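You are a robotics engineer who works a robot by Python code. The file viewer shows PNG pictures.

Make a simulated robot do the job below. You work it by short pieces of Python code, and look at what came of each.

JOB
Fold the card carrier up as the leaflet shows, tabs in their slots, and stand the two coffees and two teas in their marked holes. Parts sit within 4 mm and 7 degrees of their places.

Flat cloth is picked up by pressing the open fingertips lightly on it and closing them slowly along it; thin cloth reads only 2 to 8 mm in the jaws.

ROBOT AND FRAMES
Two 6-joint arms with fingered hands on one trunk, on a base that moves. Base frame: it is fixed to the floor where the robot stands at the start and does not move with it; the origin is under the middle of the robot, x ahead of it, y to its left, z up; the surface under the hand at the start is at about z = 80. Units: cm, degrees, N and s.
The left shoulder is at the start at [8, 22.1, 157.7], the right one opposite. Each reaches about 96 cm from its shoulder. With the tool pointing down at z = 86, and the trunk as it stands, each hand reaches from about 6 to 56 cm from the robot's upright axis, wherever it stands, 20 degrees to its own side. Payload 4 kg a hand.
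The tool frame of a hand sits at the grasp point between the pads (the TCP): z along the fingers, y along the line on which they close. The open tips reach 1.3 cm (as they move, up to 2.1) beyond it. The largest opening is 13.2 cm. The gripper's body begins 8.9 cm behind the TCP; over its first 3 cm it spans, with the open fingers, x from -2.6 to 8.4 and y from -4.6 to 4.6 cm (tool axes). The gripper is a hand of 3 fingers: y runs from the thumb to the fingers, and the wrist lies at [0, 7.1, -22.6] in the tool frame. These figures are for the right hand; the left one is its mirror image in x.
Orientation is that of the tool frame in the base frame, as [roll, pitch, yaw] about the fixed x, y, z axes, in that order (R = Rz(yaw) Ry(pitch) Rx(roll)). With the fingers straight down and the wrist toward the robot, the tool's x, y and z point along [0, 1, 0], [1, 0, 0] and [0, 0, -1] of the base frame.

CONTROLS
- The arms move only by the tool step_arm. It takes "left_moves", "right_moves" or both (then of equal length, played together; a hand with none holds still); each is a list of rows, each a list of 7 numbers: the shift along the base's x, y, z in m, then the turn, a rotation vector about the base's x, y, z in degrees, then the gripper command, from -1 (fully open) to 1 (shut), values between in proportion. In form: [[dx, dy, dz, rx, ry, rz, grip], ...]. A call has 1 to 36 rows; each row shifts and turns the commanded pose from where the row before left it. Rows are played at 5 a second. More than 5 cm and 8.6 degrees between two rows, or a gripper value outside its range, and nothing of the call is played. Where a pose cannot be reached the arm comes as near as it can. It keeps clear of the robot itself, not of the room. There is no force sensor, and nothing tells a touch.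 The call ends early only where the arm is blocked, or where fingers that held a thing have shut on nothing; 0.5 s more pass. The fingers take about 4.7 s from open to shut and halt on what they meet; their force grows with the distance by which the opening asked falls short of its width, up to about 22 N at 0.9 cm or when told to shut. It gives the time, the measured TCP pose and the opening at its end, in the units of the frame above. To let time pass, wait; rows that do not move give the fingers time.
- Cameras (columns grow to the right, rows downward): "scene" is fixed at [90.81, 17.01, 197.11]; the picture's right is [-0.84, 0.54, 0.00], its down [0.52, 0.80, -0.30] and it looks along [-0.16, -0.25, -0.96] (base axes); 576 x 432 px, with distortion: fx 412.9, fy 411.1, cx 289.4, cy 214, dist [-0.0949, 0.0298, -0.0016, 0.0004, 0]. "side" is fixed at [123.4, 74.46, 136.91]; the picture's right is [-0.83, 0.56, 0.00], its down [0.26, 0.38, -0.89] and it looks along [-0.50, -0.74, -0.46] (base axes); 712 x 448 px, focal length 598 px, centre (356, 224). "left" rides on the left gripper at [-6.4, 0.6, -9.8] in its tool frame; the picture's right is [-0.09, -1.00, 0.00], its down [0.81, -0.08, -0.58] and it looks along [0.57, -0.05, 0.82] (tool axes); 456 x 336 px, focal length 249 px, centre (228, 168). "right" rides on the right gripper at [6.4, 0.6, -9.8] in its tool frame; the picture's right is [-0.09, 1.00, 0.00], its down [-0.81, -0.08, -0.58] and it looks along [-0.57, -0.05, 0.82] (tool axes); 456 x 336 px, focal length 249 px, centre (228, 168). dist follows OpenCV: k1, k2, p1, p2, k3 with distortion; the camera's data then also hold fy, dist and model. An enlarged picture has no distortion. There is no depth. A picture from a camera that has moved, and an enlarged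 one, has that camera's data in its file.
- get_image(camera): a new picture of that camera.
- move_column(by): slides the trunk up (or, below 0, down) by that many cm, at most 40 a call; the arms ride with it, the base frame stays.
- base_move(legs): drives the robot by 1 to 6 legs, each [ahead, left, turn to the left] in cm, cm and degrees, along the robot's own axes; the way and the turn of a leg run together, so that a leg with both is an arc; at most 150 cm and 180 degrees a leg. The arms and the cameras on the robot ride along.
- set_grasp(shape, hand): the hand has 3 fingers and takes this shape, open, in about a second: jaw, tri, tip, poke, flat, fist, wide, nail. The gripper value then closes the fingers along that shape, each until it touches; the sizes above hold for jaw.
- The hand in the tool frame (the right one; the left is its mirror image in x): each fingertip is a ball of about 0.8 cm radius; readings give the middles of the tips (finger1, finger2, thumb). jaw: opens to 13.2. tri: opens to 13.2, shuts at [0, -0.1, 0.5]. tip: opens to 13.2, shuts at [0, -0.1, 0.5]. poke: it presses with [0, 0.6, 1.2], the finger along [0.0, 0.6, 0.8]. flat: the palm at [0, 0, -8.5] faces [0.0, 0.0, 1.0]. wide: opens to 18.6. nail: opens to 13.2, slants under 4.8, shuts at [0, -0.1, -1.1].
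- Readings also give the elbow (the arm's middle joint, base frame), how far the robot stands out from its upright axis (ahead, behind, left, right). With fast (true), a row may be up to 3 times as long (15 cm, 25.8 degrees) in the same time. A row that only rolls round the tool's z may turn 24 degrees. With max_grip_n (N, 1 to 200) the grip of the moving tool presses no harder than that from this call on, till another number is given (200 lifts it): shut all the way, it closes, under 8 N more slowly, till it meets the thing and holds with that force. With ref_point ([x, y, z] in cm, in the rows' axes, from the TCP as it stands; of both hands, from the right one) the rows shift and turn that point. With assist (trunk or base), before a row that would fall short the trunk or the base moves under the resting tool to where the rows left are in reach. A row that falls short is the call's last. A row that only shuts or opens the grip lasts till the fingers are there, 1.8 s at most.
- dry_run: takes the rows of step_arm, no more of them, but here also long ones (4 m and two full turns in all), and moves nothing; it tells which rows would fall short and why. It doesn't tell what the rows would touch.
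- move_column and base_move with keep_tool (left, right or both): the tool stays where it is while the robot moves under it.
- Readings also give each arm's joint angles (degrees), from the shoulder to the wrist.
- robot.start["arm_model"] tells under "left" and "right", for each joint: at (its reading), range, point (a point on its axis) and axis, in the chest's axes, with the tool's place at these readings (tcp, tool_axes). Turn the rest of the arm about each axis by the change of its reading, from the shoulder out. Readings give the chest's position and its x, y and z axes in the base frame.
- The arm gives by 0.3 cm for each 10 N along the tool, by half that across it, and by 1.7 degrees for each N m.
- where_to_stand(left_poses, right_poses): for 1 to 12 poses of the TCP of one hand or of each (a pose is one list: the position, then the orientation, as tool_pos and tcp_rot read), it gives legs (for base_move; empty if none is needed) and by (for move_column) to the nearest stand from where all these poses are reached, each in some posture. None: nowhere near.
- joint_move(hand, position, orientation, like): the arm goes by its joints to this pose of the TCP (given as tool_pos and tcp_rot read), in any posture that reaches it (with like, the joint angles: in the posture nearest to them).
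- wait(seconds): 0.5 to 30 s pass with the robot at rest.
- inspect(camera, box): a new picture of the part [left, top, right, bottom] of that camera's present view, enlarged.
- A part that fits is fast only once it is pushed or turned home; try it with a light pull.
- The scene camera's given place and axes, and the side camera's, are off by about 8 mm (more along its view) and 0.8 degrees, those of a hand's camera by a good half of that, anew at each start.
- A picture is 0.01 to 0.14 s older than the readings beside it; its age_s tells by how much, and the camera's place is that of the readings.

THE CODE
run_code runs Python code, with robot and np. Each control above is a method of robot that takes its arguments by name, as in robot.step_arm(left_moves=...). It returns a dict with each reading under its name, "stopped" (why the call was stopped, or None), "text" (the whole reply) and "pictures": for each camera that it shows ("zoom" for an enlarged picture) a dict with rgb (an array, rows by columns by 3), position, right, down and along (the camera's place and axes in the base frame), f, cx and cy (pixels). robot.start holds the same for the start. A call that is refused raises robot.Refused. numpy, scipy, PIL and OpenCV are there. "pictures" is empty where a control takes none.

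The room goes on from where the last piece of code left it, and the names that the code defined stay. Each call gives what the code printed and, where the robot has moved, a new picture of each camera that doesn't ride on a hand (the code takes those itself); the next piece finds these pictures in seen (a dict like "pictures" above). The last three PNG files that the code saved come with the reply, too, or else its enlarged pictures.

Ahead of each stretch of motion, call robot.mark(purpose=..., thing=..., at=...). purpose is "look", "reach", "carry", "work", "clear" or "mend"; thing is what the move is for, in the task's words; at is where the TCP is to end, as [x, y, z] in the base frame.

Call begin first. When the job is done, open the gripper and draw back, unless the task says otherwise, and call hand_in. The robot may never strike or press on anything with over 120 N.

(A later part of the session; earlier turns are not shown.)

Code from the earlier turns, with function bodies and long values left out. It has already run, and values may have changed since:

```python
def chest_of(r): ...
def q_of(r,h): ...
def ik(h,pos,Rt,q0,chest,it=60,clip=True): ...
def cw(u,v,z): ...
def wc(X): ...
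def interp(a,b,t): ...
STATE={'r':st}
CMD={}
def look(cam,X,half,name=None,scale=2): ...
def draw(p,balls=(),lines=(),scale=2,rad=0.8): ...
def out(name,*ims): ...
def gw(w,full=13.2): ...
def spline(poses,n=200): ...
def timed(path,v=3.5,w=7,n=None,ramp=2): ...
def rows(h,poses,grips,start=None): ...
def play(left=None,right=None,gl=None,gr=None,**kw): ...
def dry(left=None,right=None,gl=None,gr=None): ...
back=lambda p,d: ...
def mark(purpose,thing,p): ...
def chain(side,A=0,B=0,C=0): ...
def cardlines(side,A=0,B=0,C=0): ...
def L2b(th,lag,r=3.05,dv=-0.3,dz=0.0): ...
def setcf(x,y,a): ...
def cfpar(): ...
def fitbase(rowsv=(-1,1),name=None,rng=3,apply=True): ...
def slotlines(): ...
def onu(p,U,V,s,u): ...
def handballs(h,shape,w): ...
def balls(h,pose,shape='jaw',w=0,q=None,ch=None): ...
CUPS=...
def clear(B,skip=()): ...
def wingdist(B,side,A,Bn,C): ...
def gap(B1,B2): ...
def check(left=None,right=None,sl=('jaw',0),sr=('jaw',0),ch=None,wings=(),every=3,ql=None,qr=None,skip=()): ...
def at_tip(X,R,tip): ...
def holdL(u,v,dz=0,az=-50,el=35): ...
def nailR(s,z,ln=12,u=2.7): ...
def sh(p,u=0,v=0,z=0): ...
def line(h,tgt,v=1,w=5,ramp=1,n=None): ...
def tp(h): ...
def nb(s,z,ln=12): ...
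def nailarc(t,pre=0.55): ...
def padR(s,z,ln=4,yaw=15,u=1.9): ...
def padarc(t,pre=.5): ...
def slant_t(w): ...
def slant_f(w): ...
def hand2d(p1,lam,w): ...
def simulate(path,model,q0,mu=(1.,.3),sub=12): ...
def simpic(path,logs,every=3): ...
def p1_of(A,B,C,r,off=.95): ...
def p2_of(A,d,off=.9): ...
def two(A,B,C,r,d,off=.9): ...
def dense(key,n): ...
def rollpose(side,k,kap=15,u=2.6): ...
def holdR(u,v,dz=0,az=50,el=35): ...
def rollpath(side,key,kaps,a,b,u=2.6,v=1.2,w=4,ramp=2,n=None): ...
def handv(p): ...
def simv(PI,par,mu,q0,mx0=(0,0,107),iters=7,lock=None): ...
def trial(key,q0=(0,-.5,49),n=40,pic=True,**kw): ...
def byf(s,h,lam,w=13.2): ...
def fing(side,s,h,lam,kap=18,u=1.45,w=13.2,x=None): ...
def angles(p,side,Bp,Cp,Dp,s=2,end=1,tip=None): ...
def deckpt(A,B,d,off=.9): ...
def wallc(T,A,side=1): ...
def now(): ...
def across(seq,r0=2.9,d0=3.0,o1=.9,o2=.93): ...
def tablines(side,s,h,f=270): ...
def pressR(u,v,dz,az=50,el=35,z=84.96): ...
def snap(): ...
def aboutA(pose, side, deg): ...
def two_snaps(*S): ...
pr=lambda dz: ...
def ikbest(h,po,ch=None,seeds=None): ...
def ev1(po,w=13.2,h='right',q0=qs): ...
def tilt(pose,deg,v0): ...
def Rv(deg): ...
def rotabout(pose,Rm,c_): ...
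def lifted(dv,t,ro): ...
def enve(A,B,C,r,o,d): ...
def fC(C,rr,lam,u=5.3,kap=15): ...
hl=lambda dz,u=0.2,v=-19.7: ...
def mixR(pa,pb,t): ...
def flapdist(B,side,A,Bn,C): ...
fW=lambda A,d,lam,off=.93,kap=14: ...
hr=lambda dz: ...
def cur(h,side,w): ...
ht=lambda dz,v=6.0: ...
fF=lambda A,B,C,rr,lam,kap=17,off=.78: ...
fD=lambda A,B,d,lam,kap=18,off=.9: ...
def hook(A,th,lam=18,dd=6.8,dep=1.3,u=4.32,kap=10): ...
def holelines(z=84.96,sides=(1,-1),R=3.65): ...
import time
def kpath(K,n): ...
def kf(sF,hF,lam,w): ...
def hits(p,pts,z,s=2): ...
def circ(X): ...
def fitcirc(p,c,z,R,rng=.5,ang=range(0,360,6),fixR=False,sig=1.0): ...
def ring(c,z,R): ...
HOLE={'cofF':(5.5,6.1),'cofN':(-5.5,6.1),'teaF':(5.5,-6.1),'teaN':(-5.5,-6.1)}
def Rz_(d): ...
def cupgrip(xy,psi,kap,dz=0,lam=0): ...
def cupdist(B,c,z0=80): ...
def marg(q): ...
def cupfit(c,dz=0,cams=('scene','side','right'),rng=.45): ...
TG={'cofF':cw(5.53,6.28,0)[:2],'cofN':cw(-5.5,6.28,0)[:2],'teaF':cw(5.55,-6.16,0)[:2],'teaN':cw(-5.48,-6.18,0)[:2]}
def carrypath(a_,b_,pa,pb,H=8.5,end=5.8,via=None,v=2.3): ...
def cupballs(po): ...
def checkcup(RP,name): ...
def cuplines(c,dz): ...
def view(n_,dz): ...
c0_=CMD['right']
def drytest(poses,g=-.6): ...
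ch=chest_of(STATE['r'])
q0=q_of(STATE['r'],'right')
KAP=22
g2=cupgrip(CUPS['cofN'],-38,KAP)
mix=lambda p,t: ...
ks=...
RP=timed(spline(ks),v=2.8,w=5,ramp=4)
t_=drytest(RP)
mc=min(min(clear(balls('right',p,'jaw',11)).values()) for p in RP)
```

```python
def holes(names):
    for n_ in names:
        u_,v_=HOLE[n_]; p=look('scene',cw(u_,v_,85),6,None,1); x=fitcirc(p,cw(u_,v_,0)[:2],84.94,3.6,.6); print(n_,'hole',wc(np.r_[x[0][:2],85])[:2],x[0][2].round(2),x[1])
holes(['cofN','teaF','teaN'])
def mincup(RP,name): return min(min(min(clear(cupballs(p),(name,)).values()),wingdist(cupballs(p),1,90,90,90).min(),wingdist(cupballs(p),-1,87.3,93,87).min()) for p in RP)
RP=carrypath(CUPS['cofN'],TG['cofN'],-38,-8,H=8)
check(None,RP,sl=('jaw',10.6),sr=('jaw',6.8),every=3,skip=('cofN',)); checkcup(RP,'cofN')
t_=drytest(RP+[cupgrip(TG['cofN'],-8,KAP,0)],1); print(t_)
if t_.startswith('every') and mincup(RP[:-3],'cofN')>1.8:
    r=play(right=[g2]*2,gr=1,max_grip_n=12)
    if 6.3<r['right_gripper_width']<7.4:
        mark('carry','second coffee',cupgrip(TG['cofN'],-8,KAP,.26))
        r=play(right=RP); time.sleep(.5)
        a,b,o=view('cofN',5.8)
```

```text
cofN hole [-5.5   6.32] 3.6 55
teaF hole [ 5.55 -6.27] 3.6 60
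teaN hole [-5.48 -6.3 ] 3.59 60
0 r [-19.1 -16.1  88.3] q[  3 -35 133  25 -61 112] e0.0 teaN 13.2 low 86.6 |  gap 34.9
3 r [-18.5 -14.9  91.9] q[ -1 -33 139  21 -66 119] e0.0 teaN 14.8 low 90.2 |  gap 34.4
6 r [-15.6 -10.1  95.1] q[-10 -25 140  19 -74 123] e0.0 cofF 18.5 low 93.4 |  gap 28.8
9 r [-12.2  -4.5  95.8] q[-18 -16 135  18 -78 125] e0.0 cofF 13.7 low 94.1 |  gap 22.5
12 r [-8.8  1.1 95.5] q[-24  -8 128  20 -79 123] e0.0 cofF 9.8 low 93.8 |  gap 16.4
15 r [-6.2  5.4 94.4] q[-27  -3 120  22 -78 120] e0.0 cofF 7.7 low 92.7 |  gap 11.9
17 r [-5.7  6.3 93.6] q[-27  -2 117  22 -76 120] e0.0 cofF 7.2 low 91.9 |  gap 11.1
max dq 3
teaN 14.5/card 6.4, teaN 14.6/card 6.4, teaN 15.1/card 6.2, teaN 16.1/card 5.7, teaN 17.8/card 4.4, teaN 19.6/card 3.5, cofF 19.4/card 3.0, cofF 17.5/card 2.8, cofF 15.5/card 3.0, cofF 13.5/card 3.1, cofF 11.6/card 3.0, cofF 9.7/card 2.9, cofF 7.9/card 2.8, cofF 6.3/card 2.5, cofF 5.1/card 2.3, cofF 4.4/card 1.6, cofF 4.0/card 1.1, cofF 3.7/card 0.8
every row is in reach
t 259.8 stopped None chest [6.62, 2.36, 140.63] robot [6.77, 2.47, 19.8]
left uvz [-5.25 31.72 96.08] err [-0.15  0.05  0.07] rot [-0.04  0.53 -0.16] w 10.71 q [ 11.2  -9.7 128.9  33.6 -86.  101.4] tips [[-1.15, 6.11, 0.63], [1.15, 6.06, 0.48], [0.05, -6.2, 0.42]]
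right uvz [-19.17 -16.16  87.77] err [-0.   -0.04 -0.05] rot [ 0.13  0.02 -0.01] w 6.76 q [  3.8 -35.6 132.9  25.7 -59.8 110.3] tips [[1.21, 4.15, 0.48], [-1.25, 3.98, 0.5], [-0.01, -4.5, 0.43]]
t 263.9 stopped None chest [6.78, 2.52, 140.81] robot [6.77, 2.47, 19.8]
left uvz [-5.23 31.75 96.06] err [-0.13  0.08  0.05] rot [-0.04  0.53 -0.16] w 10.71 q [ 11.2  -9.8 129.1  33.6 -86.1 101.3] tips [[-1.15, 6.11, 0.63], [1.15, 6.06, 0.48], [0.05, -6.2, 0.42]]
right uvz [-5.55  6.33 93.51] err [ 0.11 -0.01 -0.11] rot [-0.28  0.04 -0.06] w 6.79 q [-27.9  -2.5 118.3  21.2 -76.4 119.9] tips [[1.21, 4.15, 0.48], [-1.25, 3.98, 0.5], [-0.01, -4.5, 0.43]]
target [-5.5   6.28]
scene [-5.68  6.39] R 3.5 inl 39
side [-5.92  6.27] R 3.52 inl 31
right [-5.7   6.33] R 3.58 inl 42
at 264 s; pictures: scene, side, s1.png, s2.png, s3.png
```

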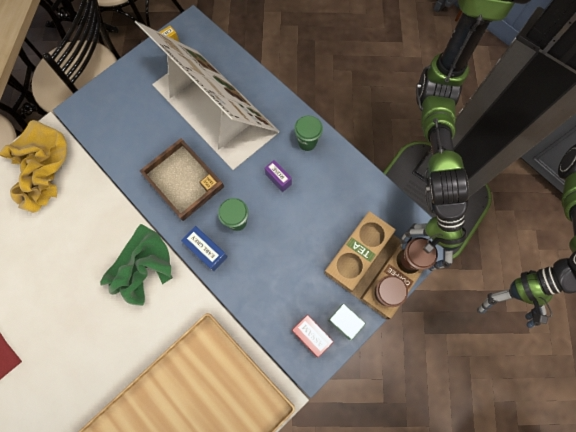

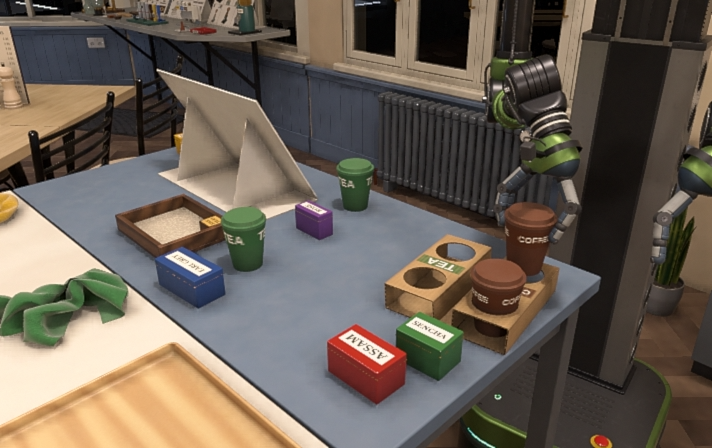

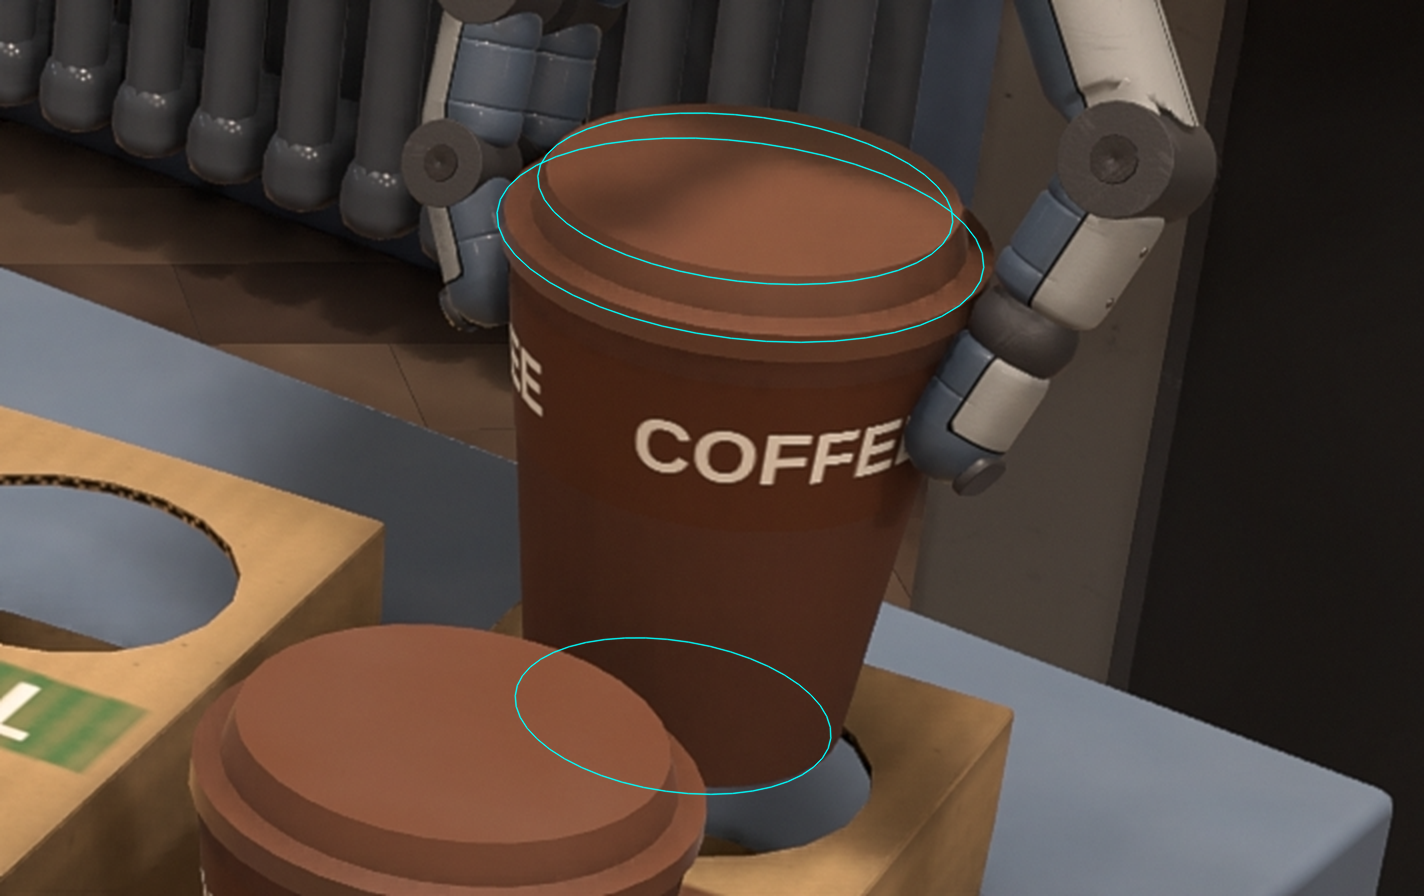

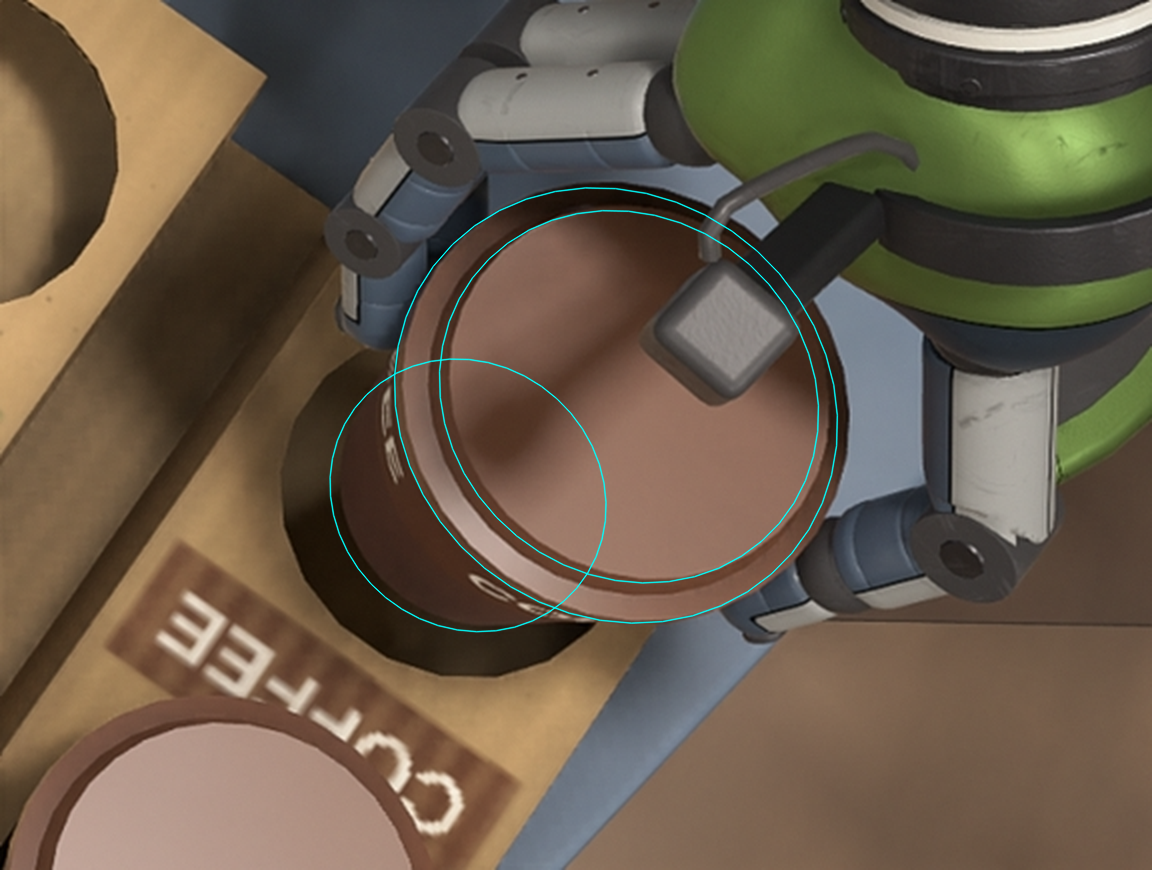

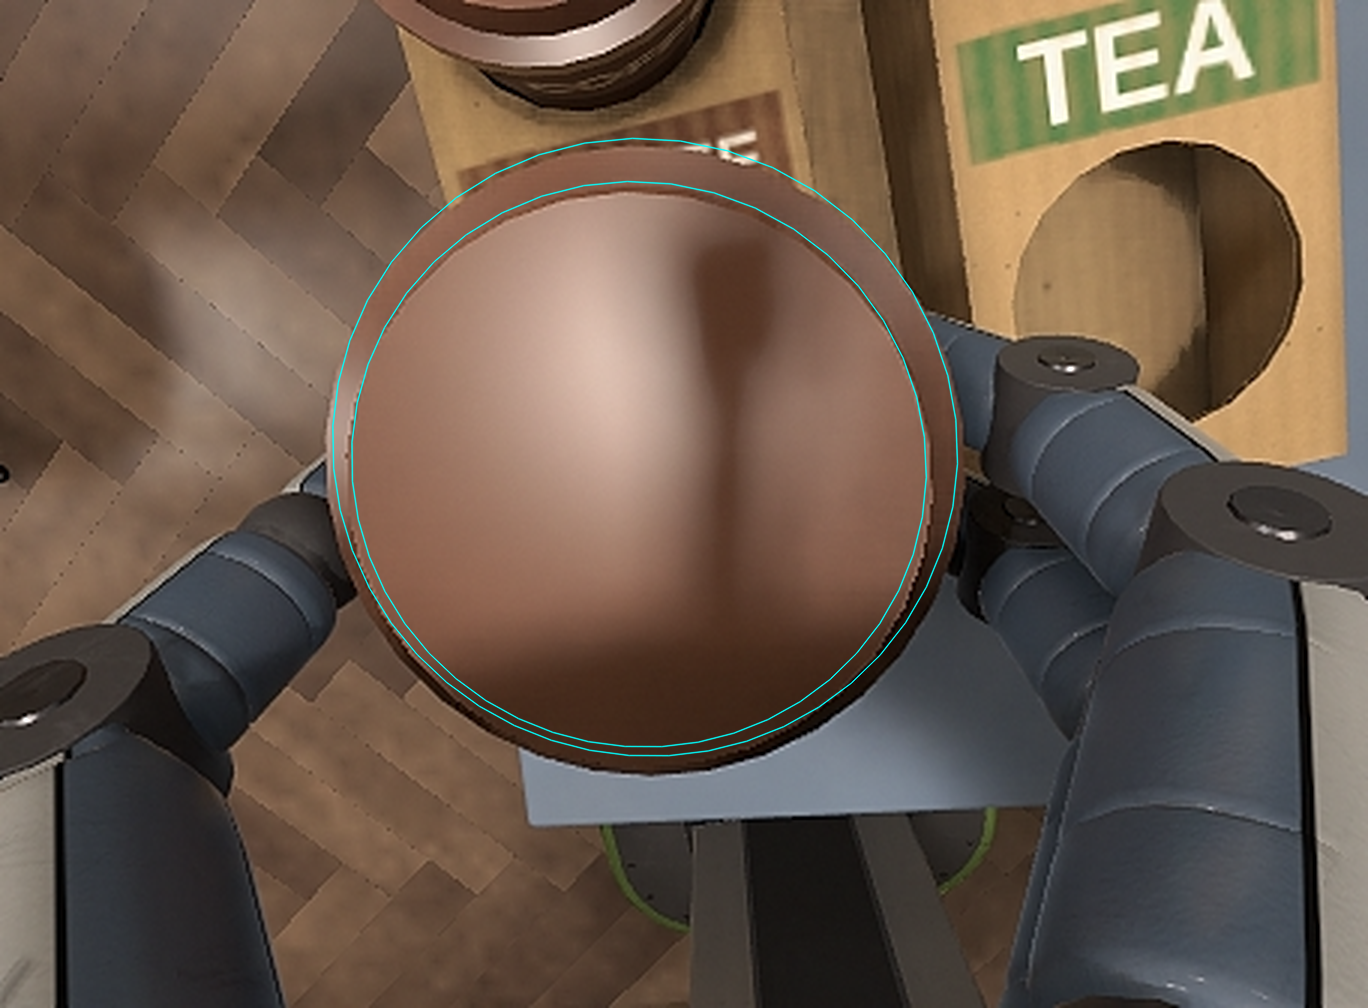

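```python
pl=sh(cupgrip(TG['cofN'],-8,KAP,.08),.15,-.13,0)
RP=timed(spline([CMD['right'],sh(pl,0,0,3),pl]),v=1.1,ramp=3); print(len(RP))
r=play(right=RP)
time.sleep(.4)
a,b,o=view('cofN',.26)
CUPS['cofN']=o['scene'][0][:2]
KAP=22
g3=cupgrip(CUPS['teaF'],-40,KAP); c0_=CMD['right']
mix=lambda p,t:(p[0],interp(c0_,g3,t)[1])
ks=[c0_,sh(c0_,-.5,-.1,3.6),mix(sh(c0_,-.3,-4,7),.08),mix((cw(3.5,-18,95.8),),.5),mix(sh(g3,-4,4.2,6.8),.95),back(g3,4),g3]
RP=timed(spline(ks),v=3.2,w=5,ramp=4); print(len(RP))
check(None,RP,sl=('jaw',10.6),sr=('jaw',11),wings=[(1,90,90,90),(-1,87.3,93,87)],every=2)
t_=drytest(RP); print(t_)
print([round(min(clear(balls('right',p,'jaw',11)).values()),1) for p in RP])
```

```text
9
t 266.0 stopped None chest [6.75, 2.49, 140.82] robot [6.77, 2.47, 19.8]
left uvz [-5.25 31.73 96.08] err [-0.15  0.06  0.07] rot [-0.04  0.53 -0.16] w 10.71 q [ 11.2  -9.8 129.   33.6 -86.  101.3] tips [[-1.15, 6.11, 0.63], [1.15, 6.06, 0.48], [0.05, -6.2, 0.42]]
right uvz [-5.5   6.18 88.  ] err [ 0.01 -0.02  0.1 ] rot [-0.18  0.03 -0.12] w 6.79 q [-27.7  -4.4 110.6  22.5 -67.5 116. ] tips [[1.21, 4.15, 0.48], [-1.25, 3.98, 0.5], [-0.01, -4.5, 0.43]]
target [-5.5   6.28]
scene [-5.44  6.35] R 3.5 inl 45
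side [-5.59  6.3 ] R 3.51 inl 55
right [-5.48  6.22] R 3.59 inl 48
23
0 r [-5.6  6.2 88.5] q[-27  -4 111  23 -68 116] e0.0 cofN 1.2 low 86.8 w1 2.2 w-1 2.5 |  gap 12.5
2 r [-6.   6.1 91.6] q[-27  -4 116  22 -73 118] e0.0 cofN 1.7 low 89.9 w1 5.2 w-1 5.3 |  gap 11.7
4 r [-5.8  1.8 94.9] q[-21  -4 122  24 -79 118] e0.0 cofN 3.4 low 93.2 w1 8.8 w-1 8.3 |  gap 15.2
6 r [-3.8 -4.1 95.4] q[-12  -4 123  27 -82 113] e0.0 cofN 4.2 low 93.7 w1 9.3 w-1 8.8 |  gap 21.0
8 r [-0.8 -9.6 95.7] q[ -3  -1 120  30 -85 110] e0.0 cofF 7.9 low 94.0 w1 10.7 w-1 9.6 |  gap 26.8
10 r [  2.2 -15.1  95.8] q[  4   4 115  32 -86 106] e0.0 cofF 12.0 low 94.1 w1 14.2 w-1 9.6 |  gap 32.8
12 r [  4.6 -21.   95.8] q[ 11   8 110  33 -86 104] e0.0 rose 12.4 low 94.1 w1 19.0 w-1 10.5 |  gap 37.7
14 r [  6.3 -27.   95.5] q[ 17  12 104  34 -85 103] e0.0 teaF 9.0 low 93.9 w1 24.5 w-1 14.0 |  gap 39.7
16 r [  8.3 -33.   95. ] q[ 22  16  97  34 -83 101] e0.0 teaF 5.8 low 93.3 w1 30.2 w-1 18.8 |  gap 42.2
18 r [ 11.4 -37.9  93.2] q[ 26  23  84  35 -78  97] e0.0 teaF 3.2 low 91.5 w1 34.2 w-1 23.1 |  gap 45.0
20 r [ 13.3 -39.7  89.6] q[ 26  26  73  36 -72  92] e0.0 teaF 1.4 low 87.9 w1 34.8 w-1 24.1 |  gap 46.3
22 r [ 13.7 -40.   87.8] q[ 26  27  69  37 -69  90] e0.0 teaF 1.2 low 86.1 w1 34.8 w-1 23.8 |  gap 46.6
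max dq 7
every row is in reach
[np.float64(1.2), np.float64(1.2), np.float64(1.7), np.float64(2.3), np.float64(3.4), np.float64(3.7), np.float64(4.2), np.float64(6.2), np.float64(7.9), np.float64(9.7), np.float64(12.0), np.float64(14.3), np.float64(12.4), np.float64(10.8), np.float64(9.0), np.float64(7.2), np.float64(5.8), np.float64(4.8), np.float64(3.2), np.float64(1.9), np.float64(1.4), np.float64(1.4), np.float64(1.2)]
at 266 s; pictures: scene, side, s1.png, s2.png, s3.png
```

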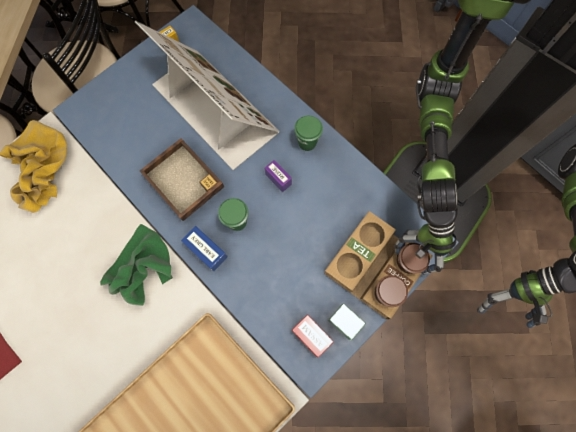

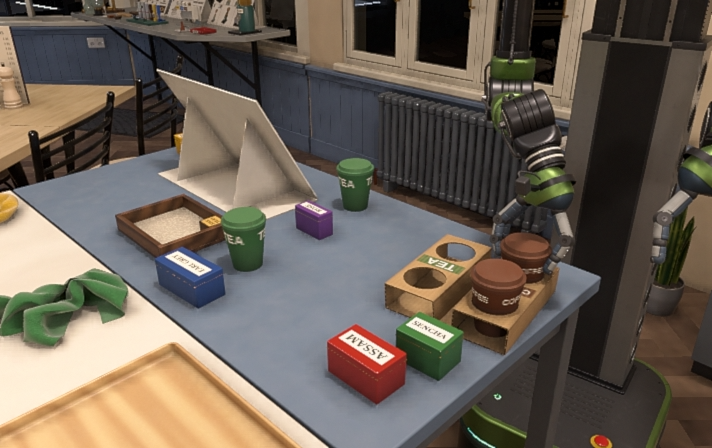

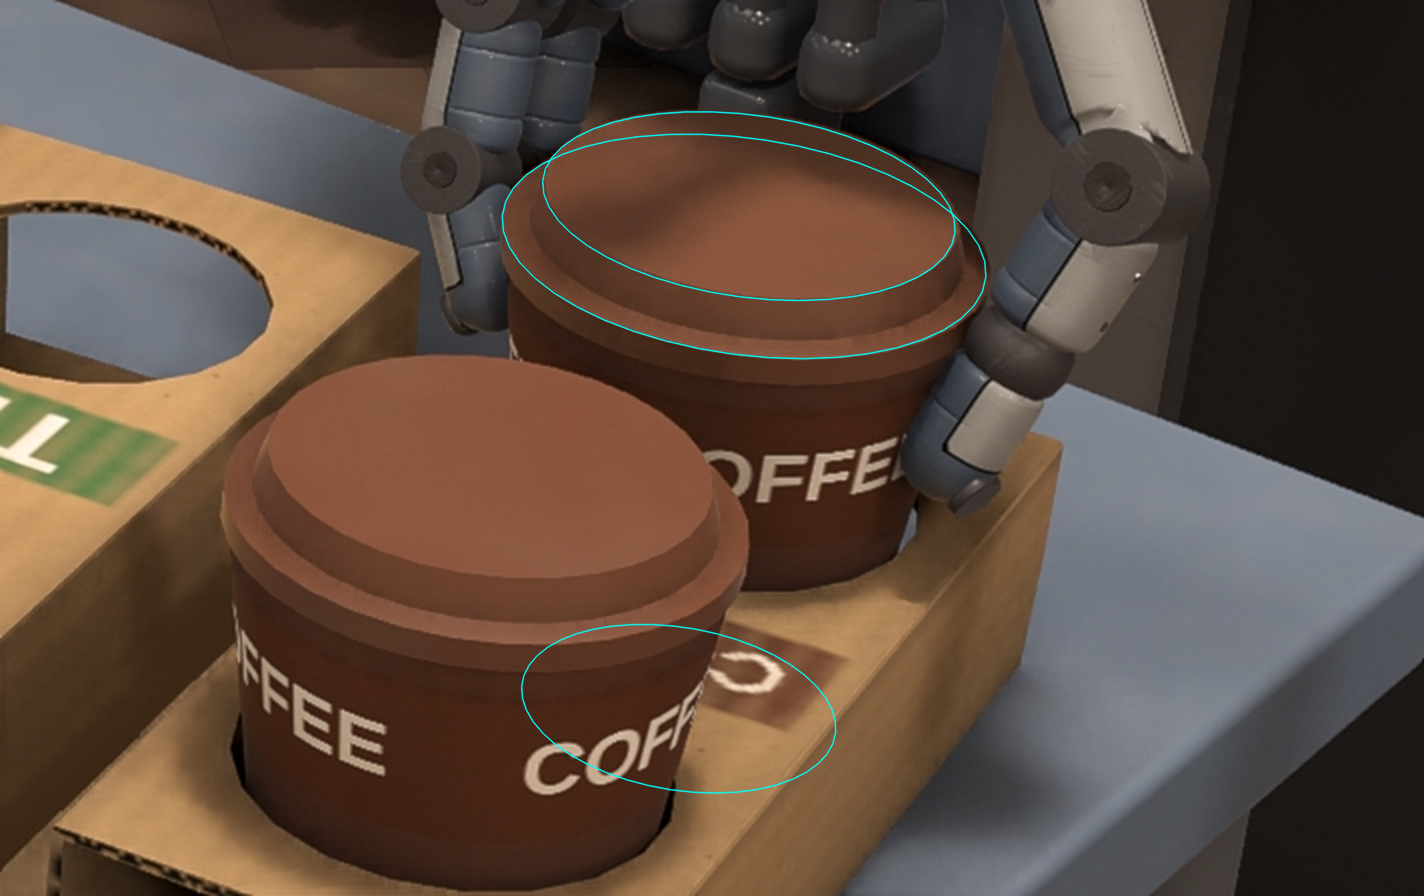

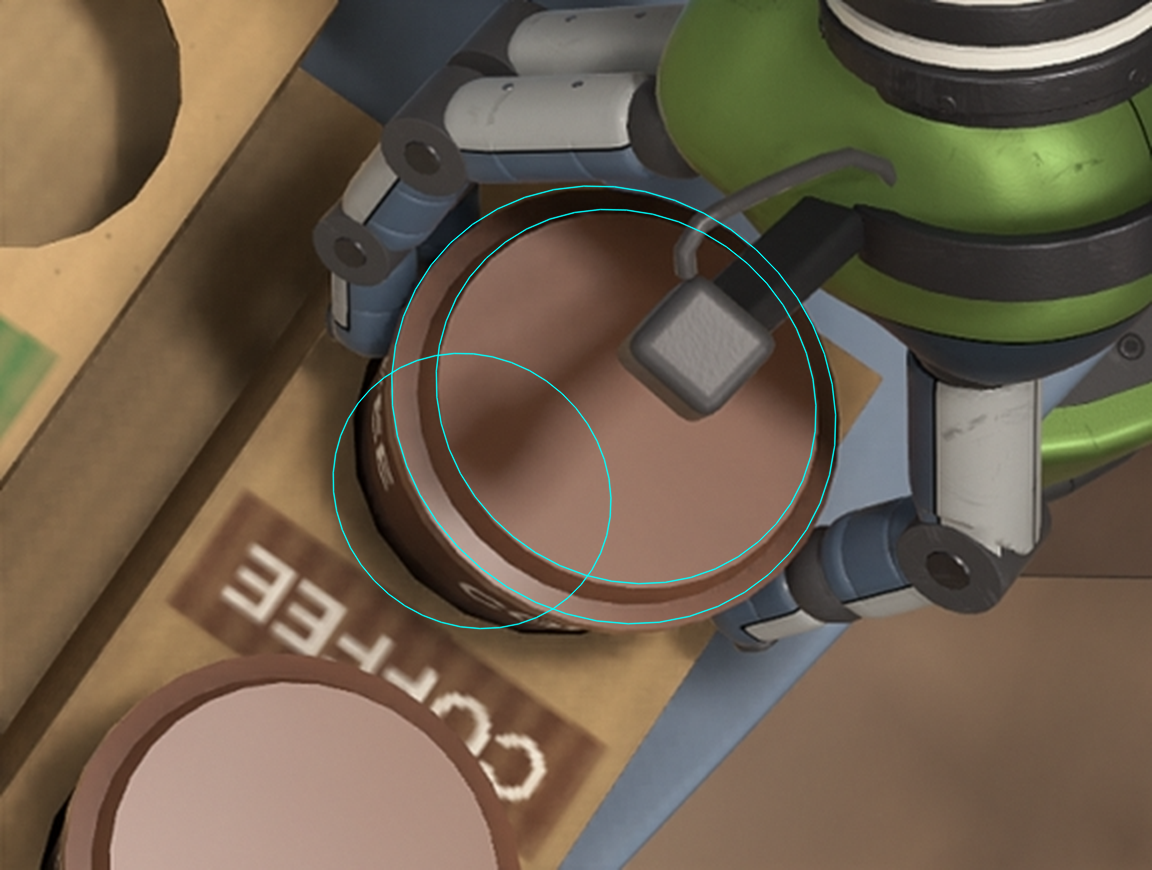

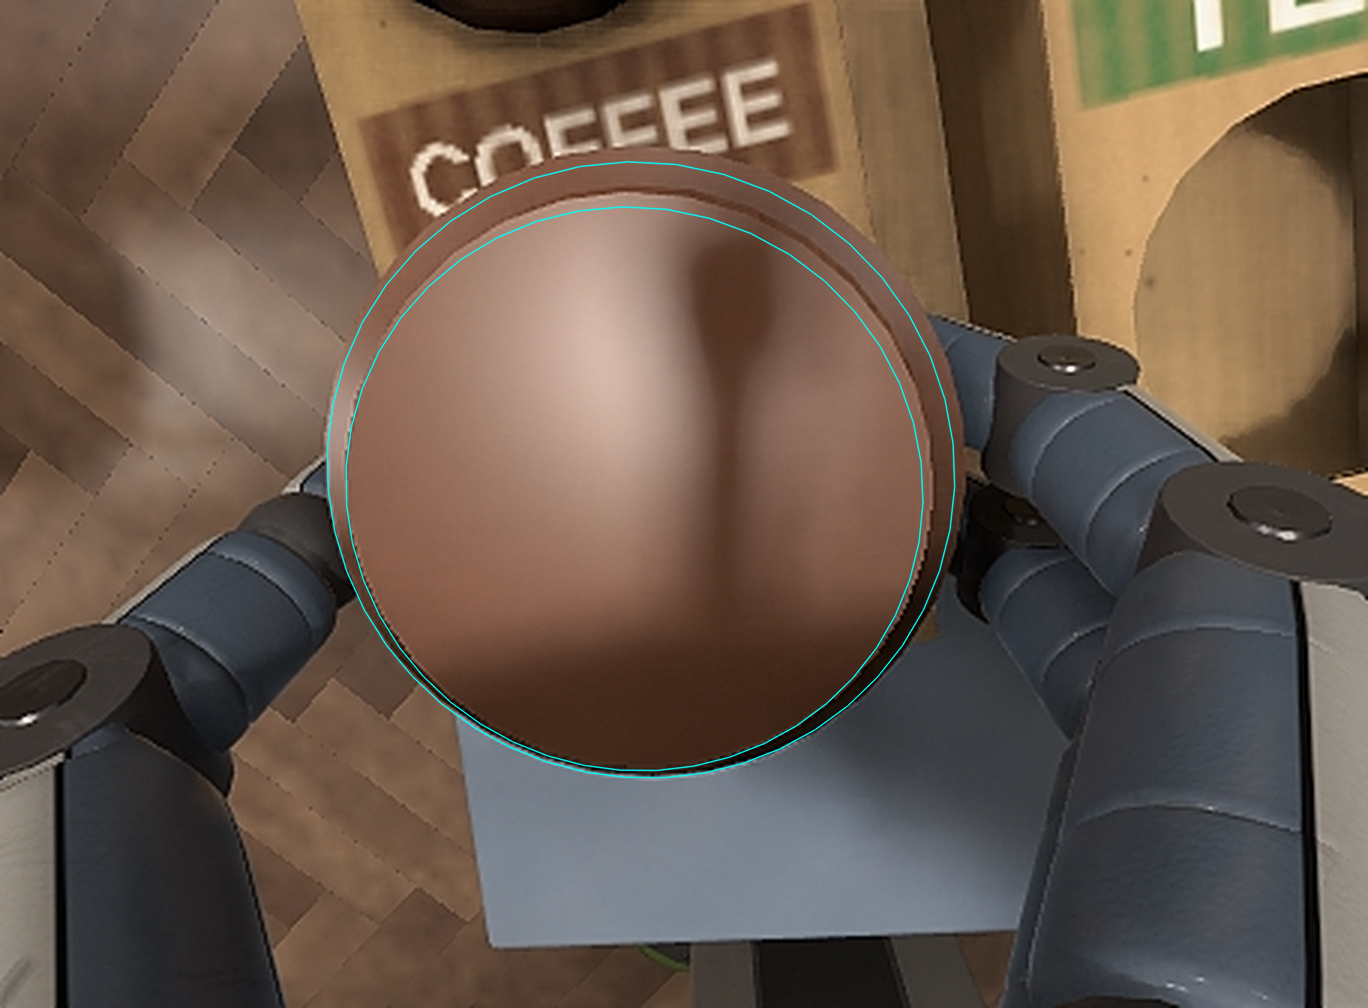

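```python
ch=chest_of(STATE['r']); q=q_of(STATE['r'],'right'); lf=[]
for p in RP:
    q,e=ik('right',*p,q,ch); lf.append(clear(balls('right',p,'jaw',11,q,ch))['leaflet'])
print('leaflet',np.round(lf,1))
for n_ in ('teaF','teaN'):
    others=[CUPS['cofF'],CUPS['cofN']]+([TG['teaF']] if n_=='teaN' else [])
    for psi in (-35,-25,-15,0,10):
        s=f'{n_} {psi}:'
        for w in (6.8,10,11):
            m=min(cupdist(balls('right',cupgrip(TG[n_],psi,KAP,dz),'jaw',w),c,80.26).min() for c in others for dz in (.1,1,2,3))
            own=min(cupdist(balls('right',cupgrip(TG[n_],psi,KAP,dz),'jaw',w),TG[n_],80.26).min() for dz in (.1,1,2,3))
            s+=f' w{w} other {m:.1f} own {own:.1f};'
        print(s)
if min(lf)>5:
    mark('clear','second coffee',RP[3])
    r=play(right=[c0_],gr=gw(11))
    if r['right_gripper_width']>10:
        mark('reach','first tea',g3)
        r=play(right=RP)
        time.sleep(.4)
        print('plan',wc(np.r_[CUPS['teaF'],0])[:2]); o=cupfit(CUPS['teaF'],rng=.35)
        out('s2.png',draw(o['right'][2],[],cuplines(CUPS['teaF'],0)[1:],3))
        o=cupfit(CUPS['cofN'],.26,('scene','side'),.35); holes(['teaF','teaN'])
```

```text
leaflet [43.8 43.9 44.1 44.  43.4 40.9 38.1 35.5 33.  30.6 28.2 25.8 23.3 20.9 18.5 16.4 14.3 12.   9.9  8.3  7.4  7.   6.8]
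teaF -35: w6.8 other 2.3 own -0.6; w10 other 2.2 own 1.0; w11 other 2.1 own 1.2;
teaF -25: w6.8 other 2.0 own -0.6; w10 other 1.7 own 1.0; w11 other 1.5 own 1.2;
teaF -15: w6.8 other 1.8 own -0.6; w10 other 1.4 own 1.0; w11 other 1.2 own 1.2;
teaF 0: w6.8 other 2.2 own -0.6; w10 other 1.5 own 1.0; w11 other 1.1 own 1.2;
teaF 10: w6.8 other 2.7 own -0.6; w10 other 1.8 own 1.0; w11 other 1.3 own 1.2;
teaN -35: w6.8 other 2.3 own -0.6; w10 other 2.2 own 1.0; w11 other 2.1 own 1.2;
teaN -25: w6.8 other 2.0 own -0.6; w10 other 1.7 own 1.0; w11 other 1.5 own 1.2;
teaN -15: w6.8 other 1.8 own -0.6; w10 other 1.4 own 1.0; w11 other 1.2 own 1.2;
teaN 0: w6.8 other 2.2 own -0.6; w10 other 1.5 own 1.0; w11 other 1.1 own 1.2;
teaN 10: w6.8 other 2.7 own -0.6; w10 other 1.8 own 1.0; w11 other 1.3 own 1.2;
t 267.4 stopped None chest [6.76, 2.51, 140.81] robot [6.77, 2.47, 19.8]
left uvz [-5.23 31.75 96.06] err [-0.13  0.08  0.05] rot [-0.04  0.53 -0.16] w 10.71 q [ 11.2  -9.8 129.   33.6 -86.  101.4] tips [[-1.15, 6.11, 0.63], [1.15, 6.06, 0.48], [0.05, -6.2, 0.42]]
right uvz [-5.29  6.38 87.79] err [ 0.22  0.18 -0.11] rot [-0.18  0.03 -0.02] w 10.89 q [-27.6  -4.5 110.4  22.7 -67.3 115.8] tips [[1.2, 6.34, 0.46], [-1.21, 6.28, 0.58], [-0.02, -6.47, 0.44]]
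t 272.9 stopped None chest [6.88, 2.38, 140.67] robot [6.77, 2.47, 19.8]
left uvz [-5.23 31.65 96.09] err [-0.13 -0.02  0.08] rot [-0.04  0.53 -0.16] w 10.71 q [ 11.3  -9.9 129.2  33.6 -86.1 101.3] tips [[-1.15, 6.11, 0.63], [1.15, 6.06, 0.48], [0.05, -6.2, 0.42]]
right uvz [ 13.55 -39.92  87.66] err [-0.13  0.04 -0.16] rot [ 0.14 -0.12  0.12] w 10.96 q [ 26.6  25.8  70.9  36.8 -70.1  90.3] tips [[1.2, 6.34, 0.46], [-1.26, 6.31, 0.63], [-0.02, -6.47, 0.44]]
plan [ 13.79 -40.09]
scene [ 13.78 -40.1 ] R 3.5 inl 20
side [ 13.8  -40.07] R 3.49 inl 38
right [ 13.67 -40.08] R 3.61 inl 37
scene [-5.44  6.34] R 3.5 inl 47
side [-5.59  6.28] R 3.51 inl 56
teaF hole [ 5.55 -6.27] 3.6 60
teaN hole [-5.48 -6.3 ] 3.59 59
at 273 s; pictures: scene, side, s2.png
```

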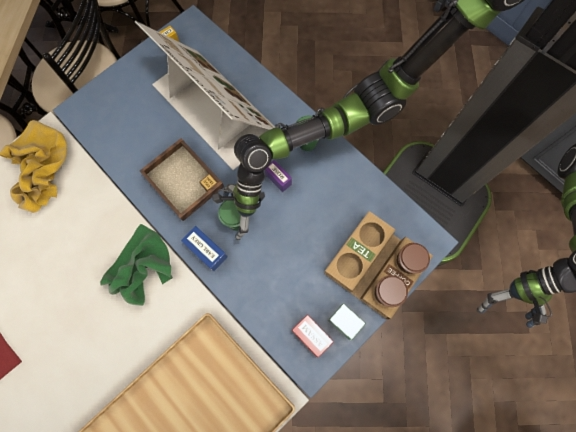

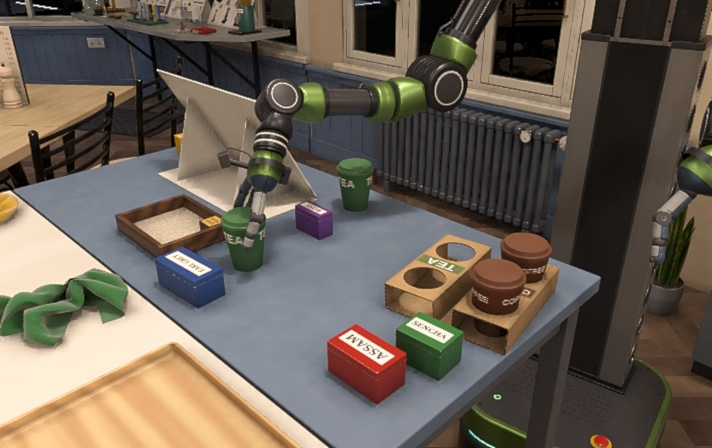

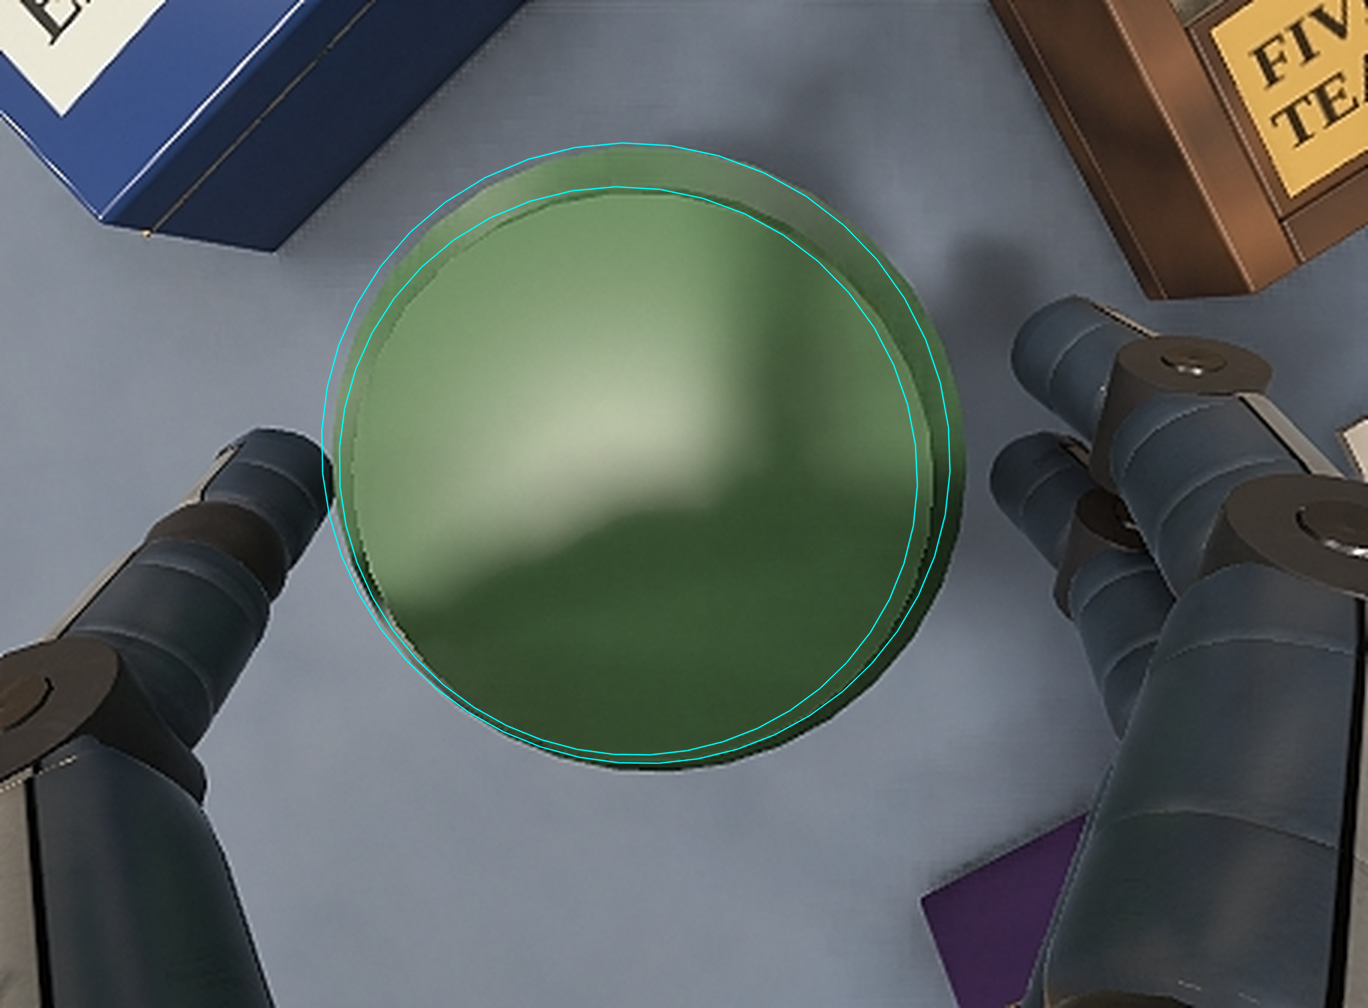

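```python
RP=carrypath(CUPS['teaF'],TG['teaF'],-40,-30,H=8.3)
check(None,RP,sl=('jaw',10.6),sr=('jaw',6.8),every=3,skip=('teaF',)); checkcup(RP,'teaF')
t_=drytest(RP+[cupgrip(TG['teaF'],-30,KAP,0)],1); print(t_)
if t_.startswith('every') and mincup(RP[:-3],'teaF')>1.8:
    r=play(right=[g3]*2,gr=1,max_grip_n=12)
    if 6.3<r['right_gripper_width']<7.4:
        mark('carry','first tea',cupgrip(TG['teaF'],-30,KAP,.26))
        r=play(right=RP); time.sleep(.5)
        a,b,o=view('teaF',5.8)
```

```text
0 r [ 13.7 -39.9  88.2] q[ 26  26  70  36 -70  91] e0.0 earl 6.6 low 86.6 |  gap 46.5
3 r [ 13.3 -38.4  91.8] q[ 25  25  78  35 -75  96] e0.0 earl 8.8 low 90.1 |  gap 45.8
6 r [ 12. -33.  95.] q[ 20  21  90  32 -80 103] e0.0 rose 12.6 low 93.3 |  gap 43.2
9 r [ 10.4 -26.7  95.9] q[ 14  17  98  30 -81 108] e0.0 rose 13.3 low 94.2 |  gap 40.6
12 r [  8.9 -20.4  96.1] q[  7  13 104  27 -80 113] e0.0 rose 16.0 low 94.4 |  gap 38.2
15 r [  7.4 -14.   95.8] q[  0  10 107  23 -79 118] e0.0 cofF 13.5 low 94.1 |  gap 33.2
18 r [ 5.9 -8.2 95. ] q[ -8   8 108  20 -76 122] e0.0 cofF 7.9 low 93.3 |  gap 27.2
21 r [ 5.4 -6.  93.6] q[-11   7 107  18 -73 124] e0.0 cofF 5.2 low 91.9 |  gap 24.9
max dq 4
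earl 6.2/card 25.6, earl 6.3/card 25.6, earl 6.7/card 25.3, earl 7.0/card 24.7, earl 7.8/card 23.2, earl 8.4/card 21.5, earl 9.3/card 19.5, earl 10.5/card 17.5, rose 11.5/card 15.5, rose 12.2/card 13.5, rose 13.1/card 11.5, rose 14.2/card 9.5, rose 15.5/card 7.6, assam 15.3/card 5.7, sencha 13.9/card 4.1, sencha 12.2/card 3.1, sencha 10.7/card 2.9, cofF 9.1/card 2.6, cofF 7.5/card 2.2, cofF 6.4/card 1.6, cofF 5.5/card 1.1, cofF 5.1/card 0.9
every row is in reach
t 275.9 stopped None chest [6.92, 2.37, 140.67] robot [6.77, 2.47, 19.8]
left uvz [-5.21 31.64 96.09] err [-0.11 -0.02  0.08] rot [-0.04  0.53 -0.16] w 10.71 q [ 11.3  -9.9 129.2  33.6 -86.1 101.3] tips [[-1.15, 6.11, 0.63], [1.15, 6.06, 0.48], [0.05, -6.2, 0.42]]
right uvz [ 13.59 -39.89  87.65] err [-0.08  0.07 -0.17] rot [ 0.07 -0.06  0.19] w 6.77 q [ 26.6  25.8  70.9  36.7 -70.1  90.4] tips [[1.17, 4.19, 0.46], [-1.17, 4.2, 0.55], [0.01, -4.32, 0.32]]
t 281.5 stopped None chest [7.01, 2.49, 140.67] robot [6.77, 2.47, 19.8]
left uvz [-5.21 31.73 96.06] err [-0.11  0.06  0.05] rot [-0.04  0.53 -0.16] w 10.71 q [ 11.3  -9.8 129.1  33.6 -86.1 101.3] tips [[-1.15, 6.11, 0.63], [1.15, 6.06, 0.48], [0.05, -6.2, 0.42]]
right uvz [ 5.39 -6.03 93.49] err [-0.02  0.02 -0.13] rot [ 0.03 -0.13 -0.01] w 6.77 q [-10.8   6.5 107.7  18.4 -73.  123.7] tips [[1.17, 4.19, 0.46], [-1.17, 4.2, 0.55], [0.01, -4.32, 0.32]]
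target [ 5.55 -6.16]
scene [ 5.39 -6.15] R 3.5 inl 43
side [ 5.33 -6.2 ] R 3.47 inl 48
right [ 5.34 -6.27] R 3.53 inl 42
at 282 s; pictures: scene, side, s1.png, s2.png, s3.png
```

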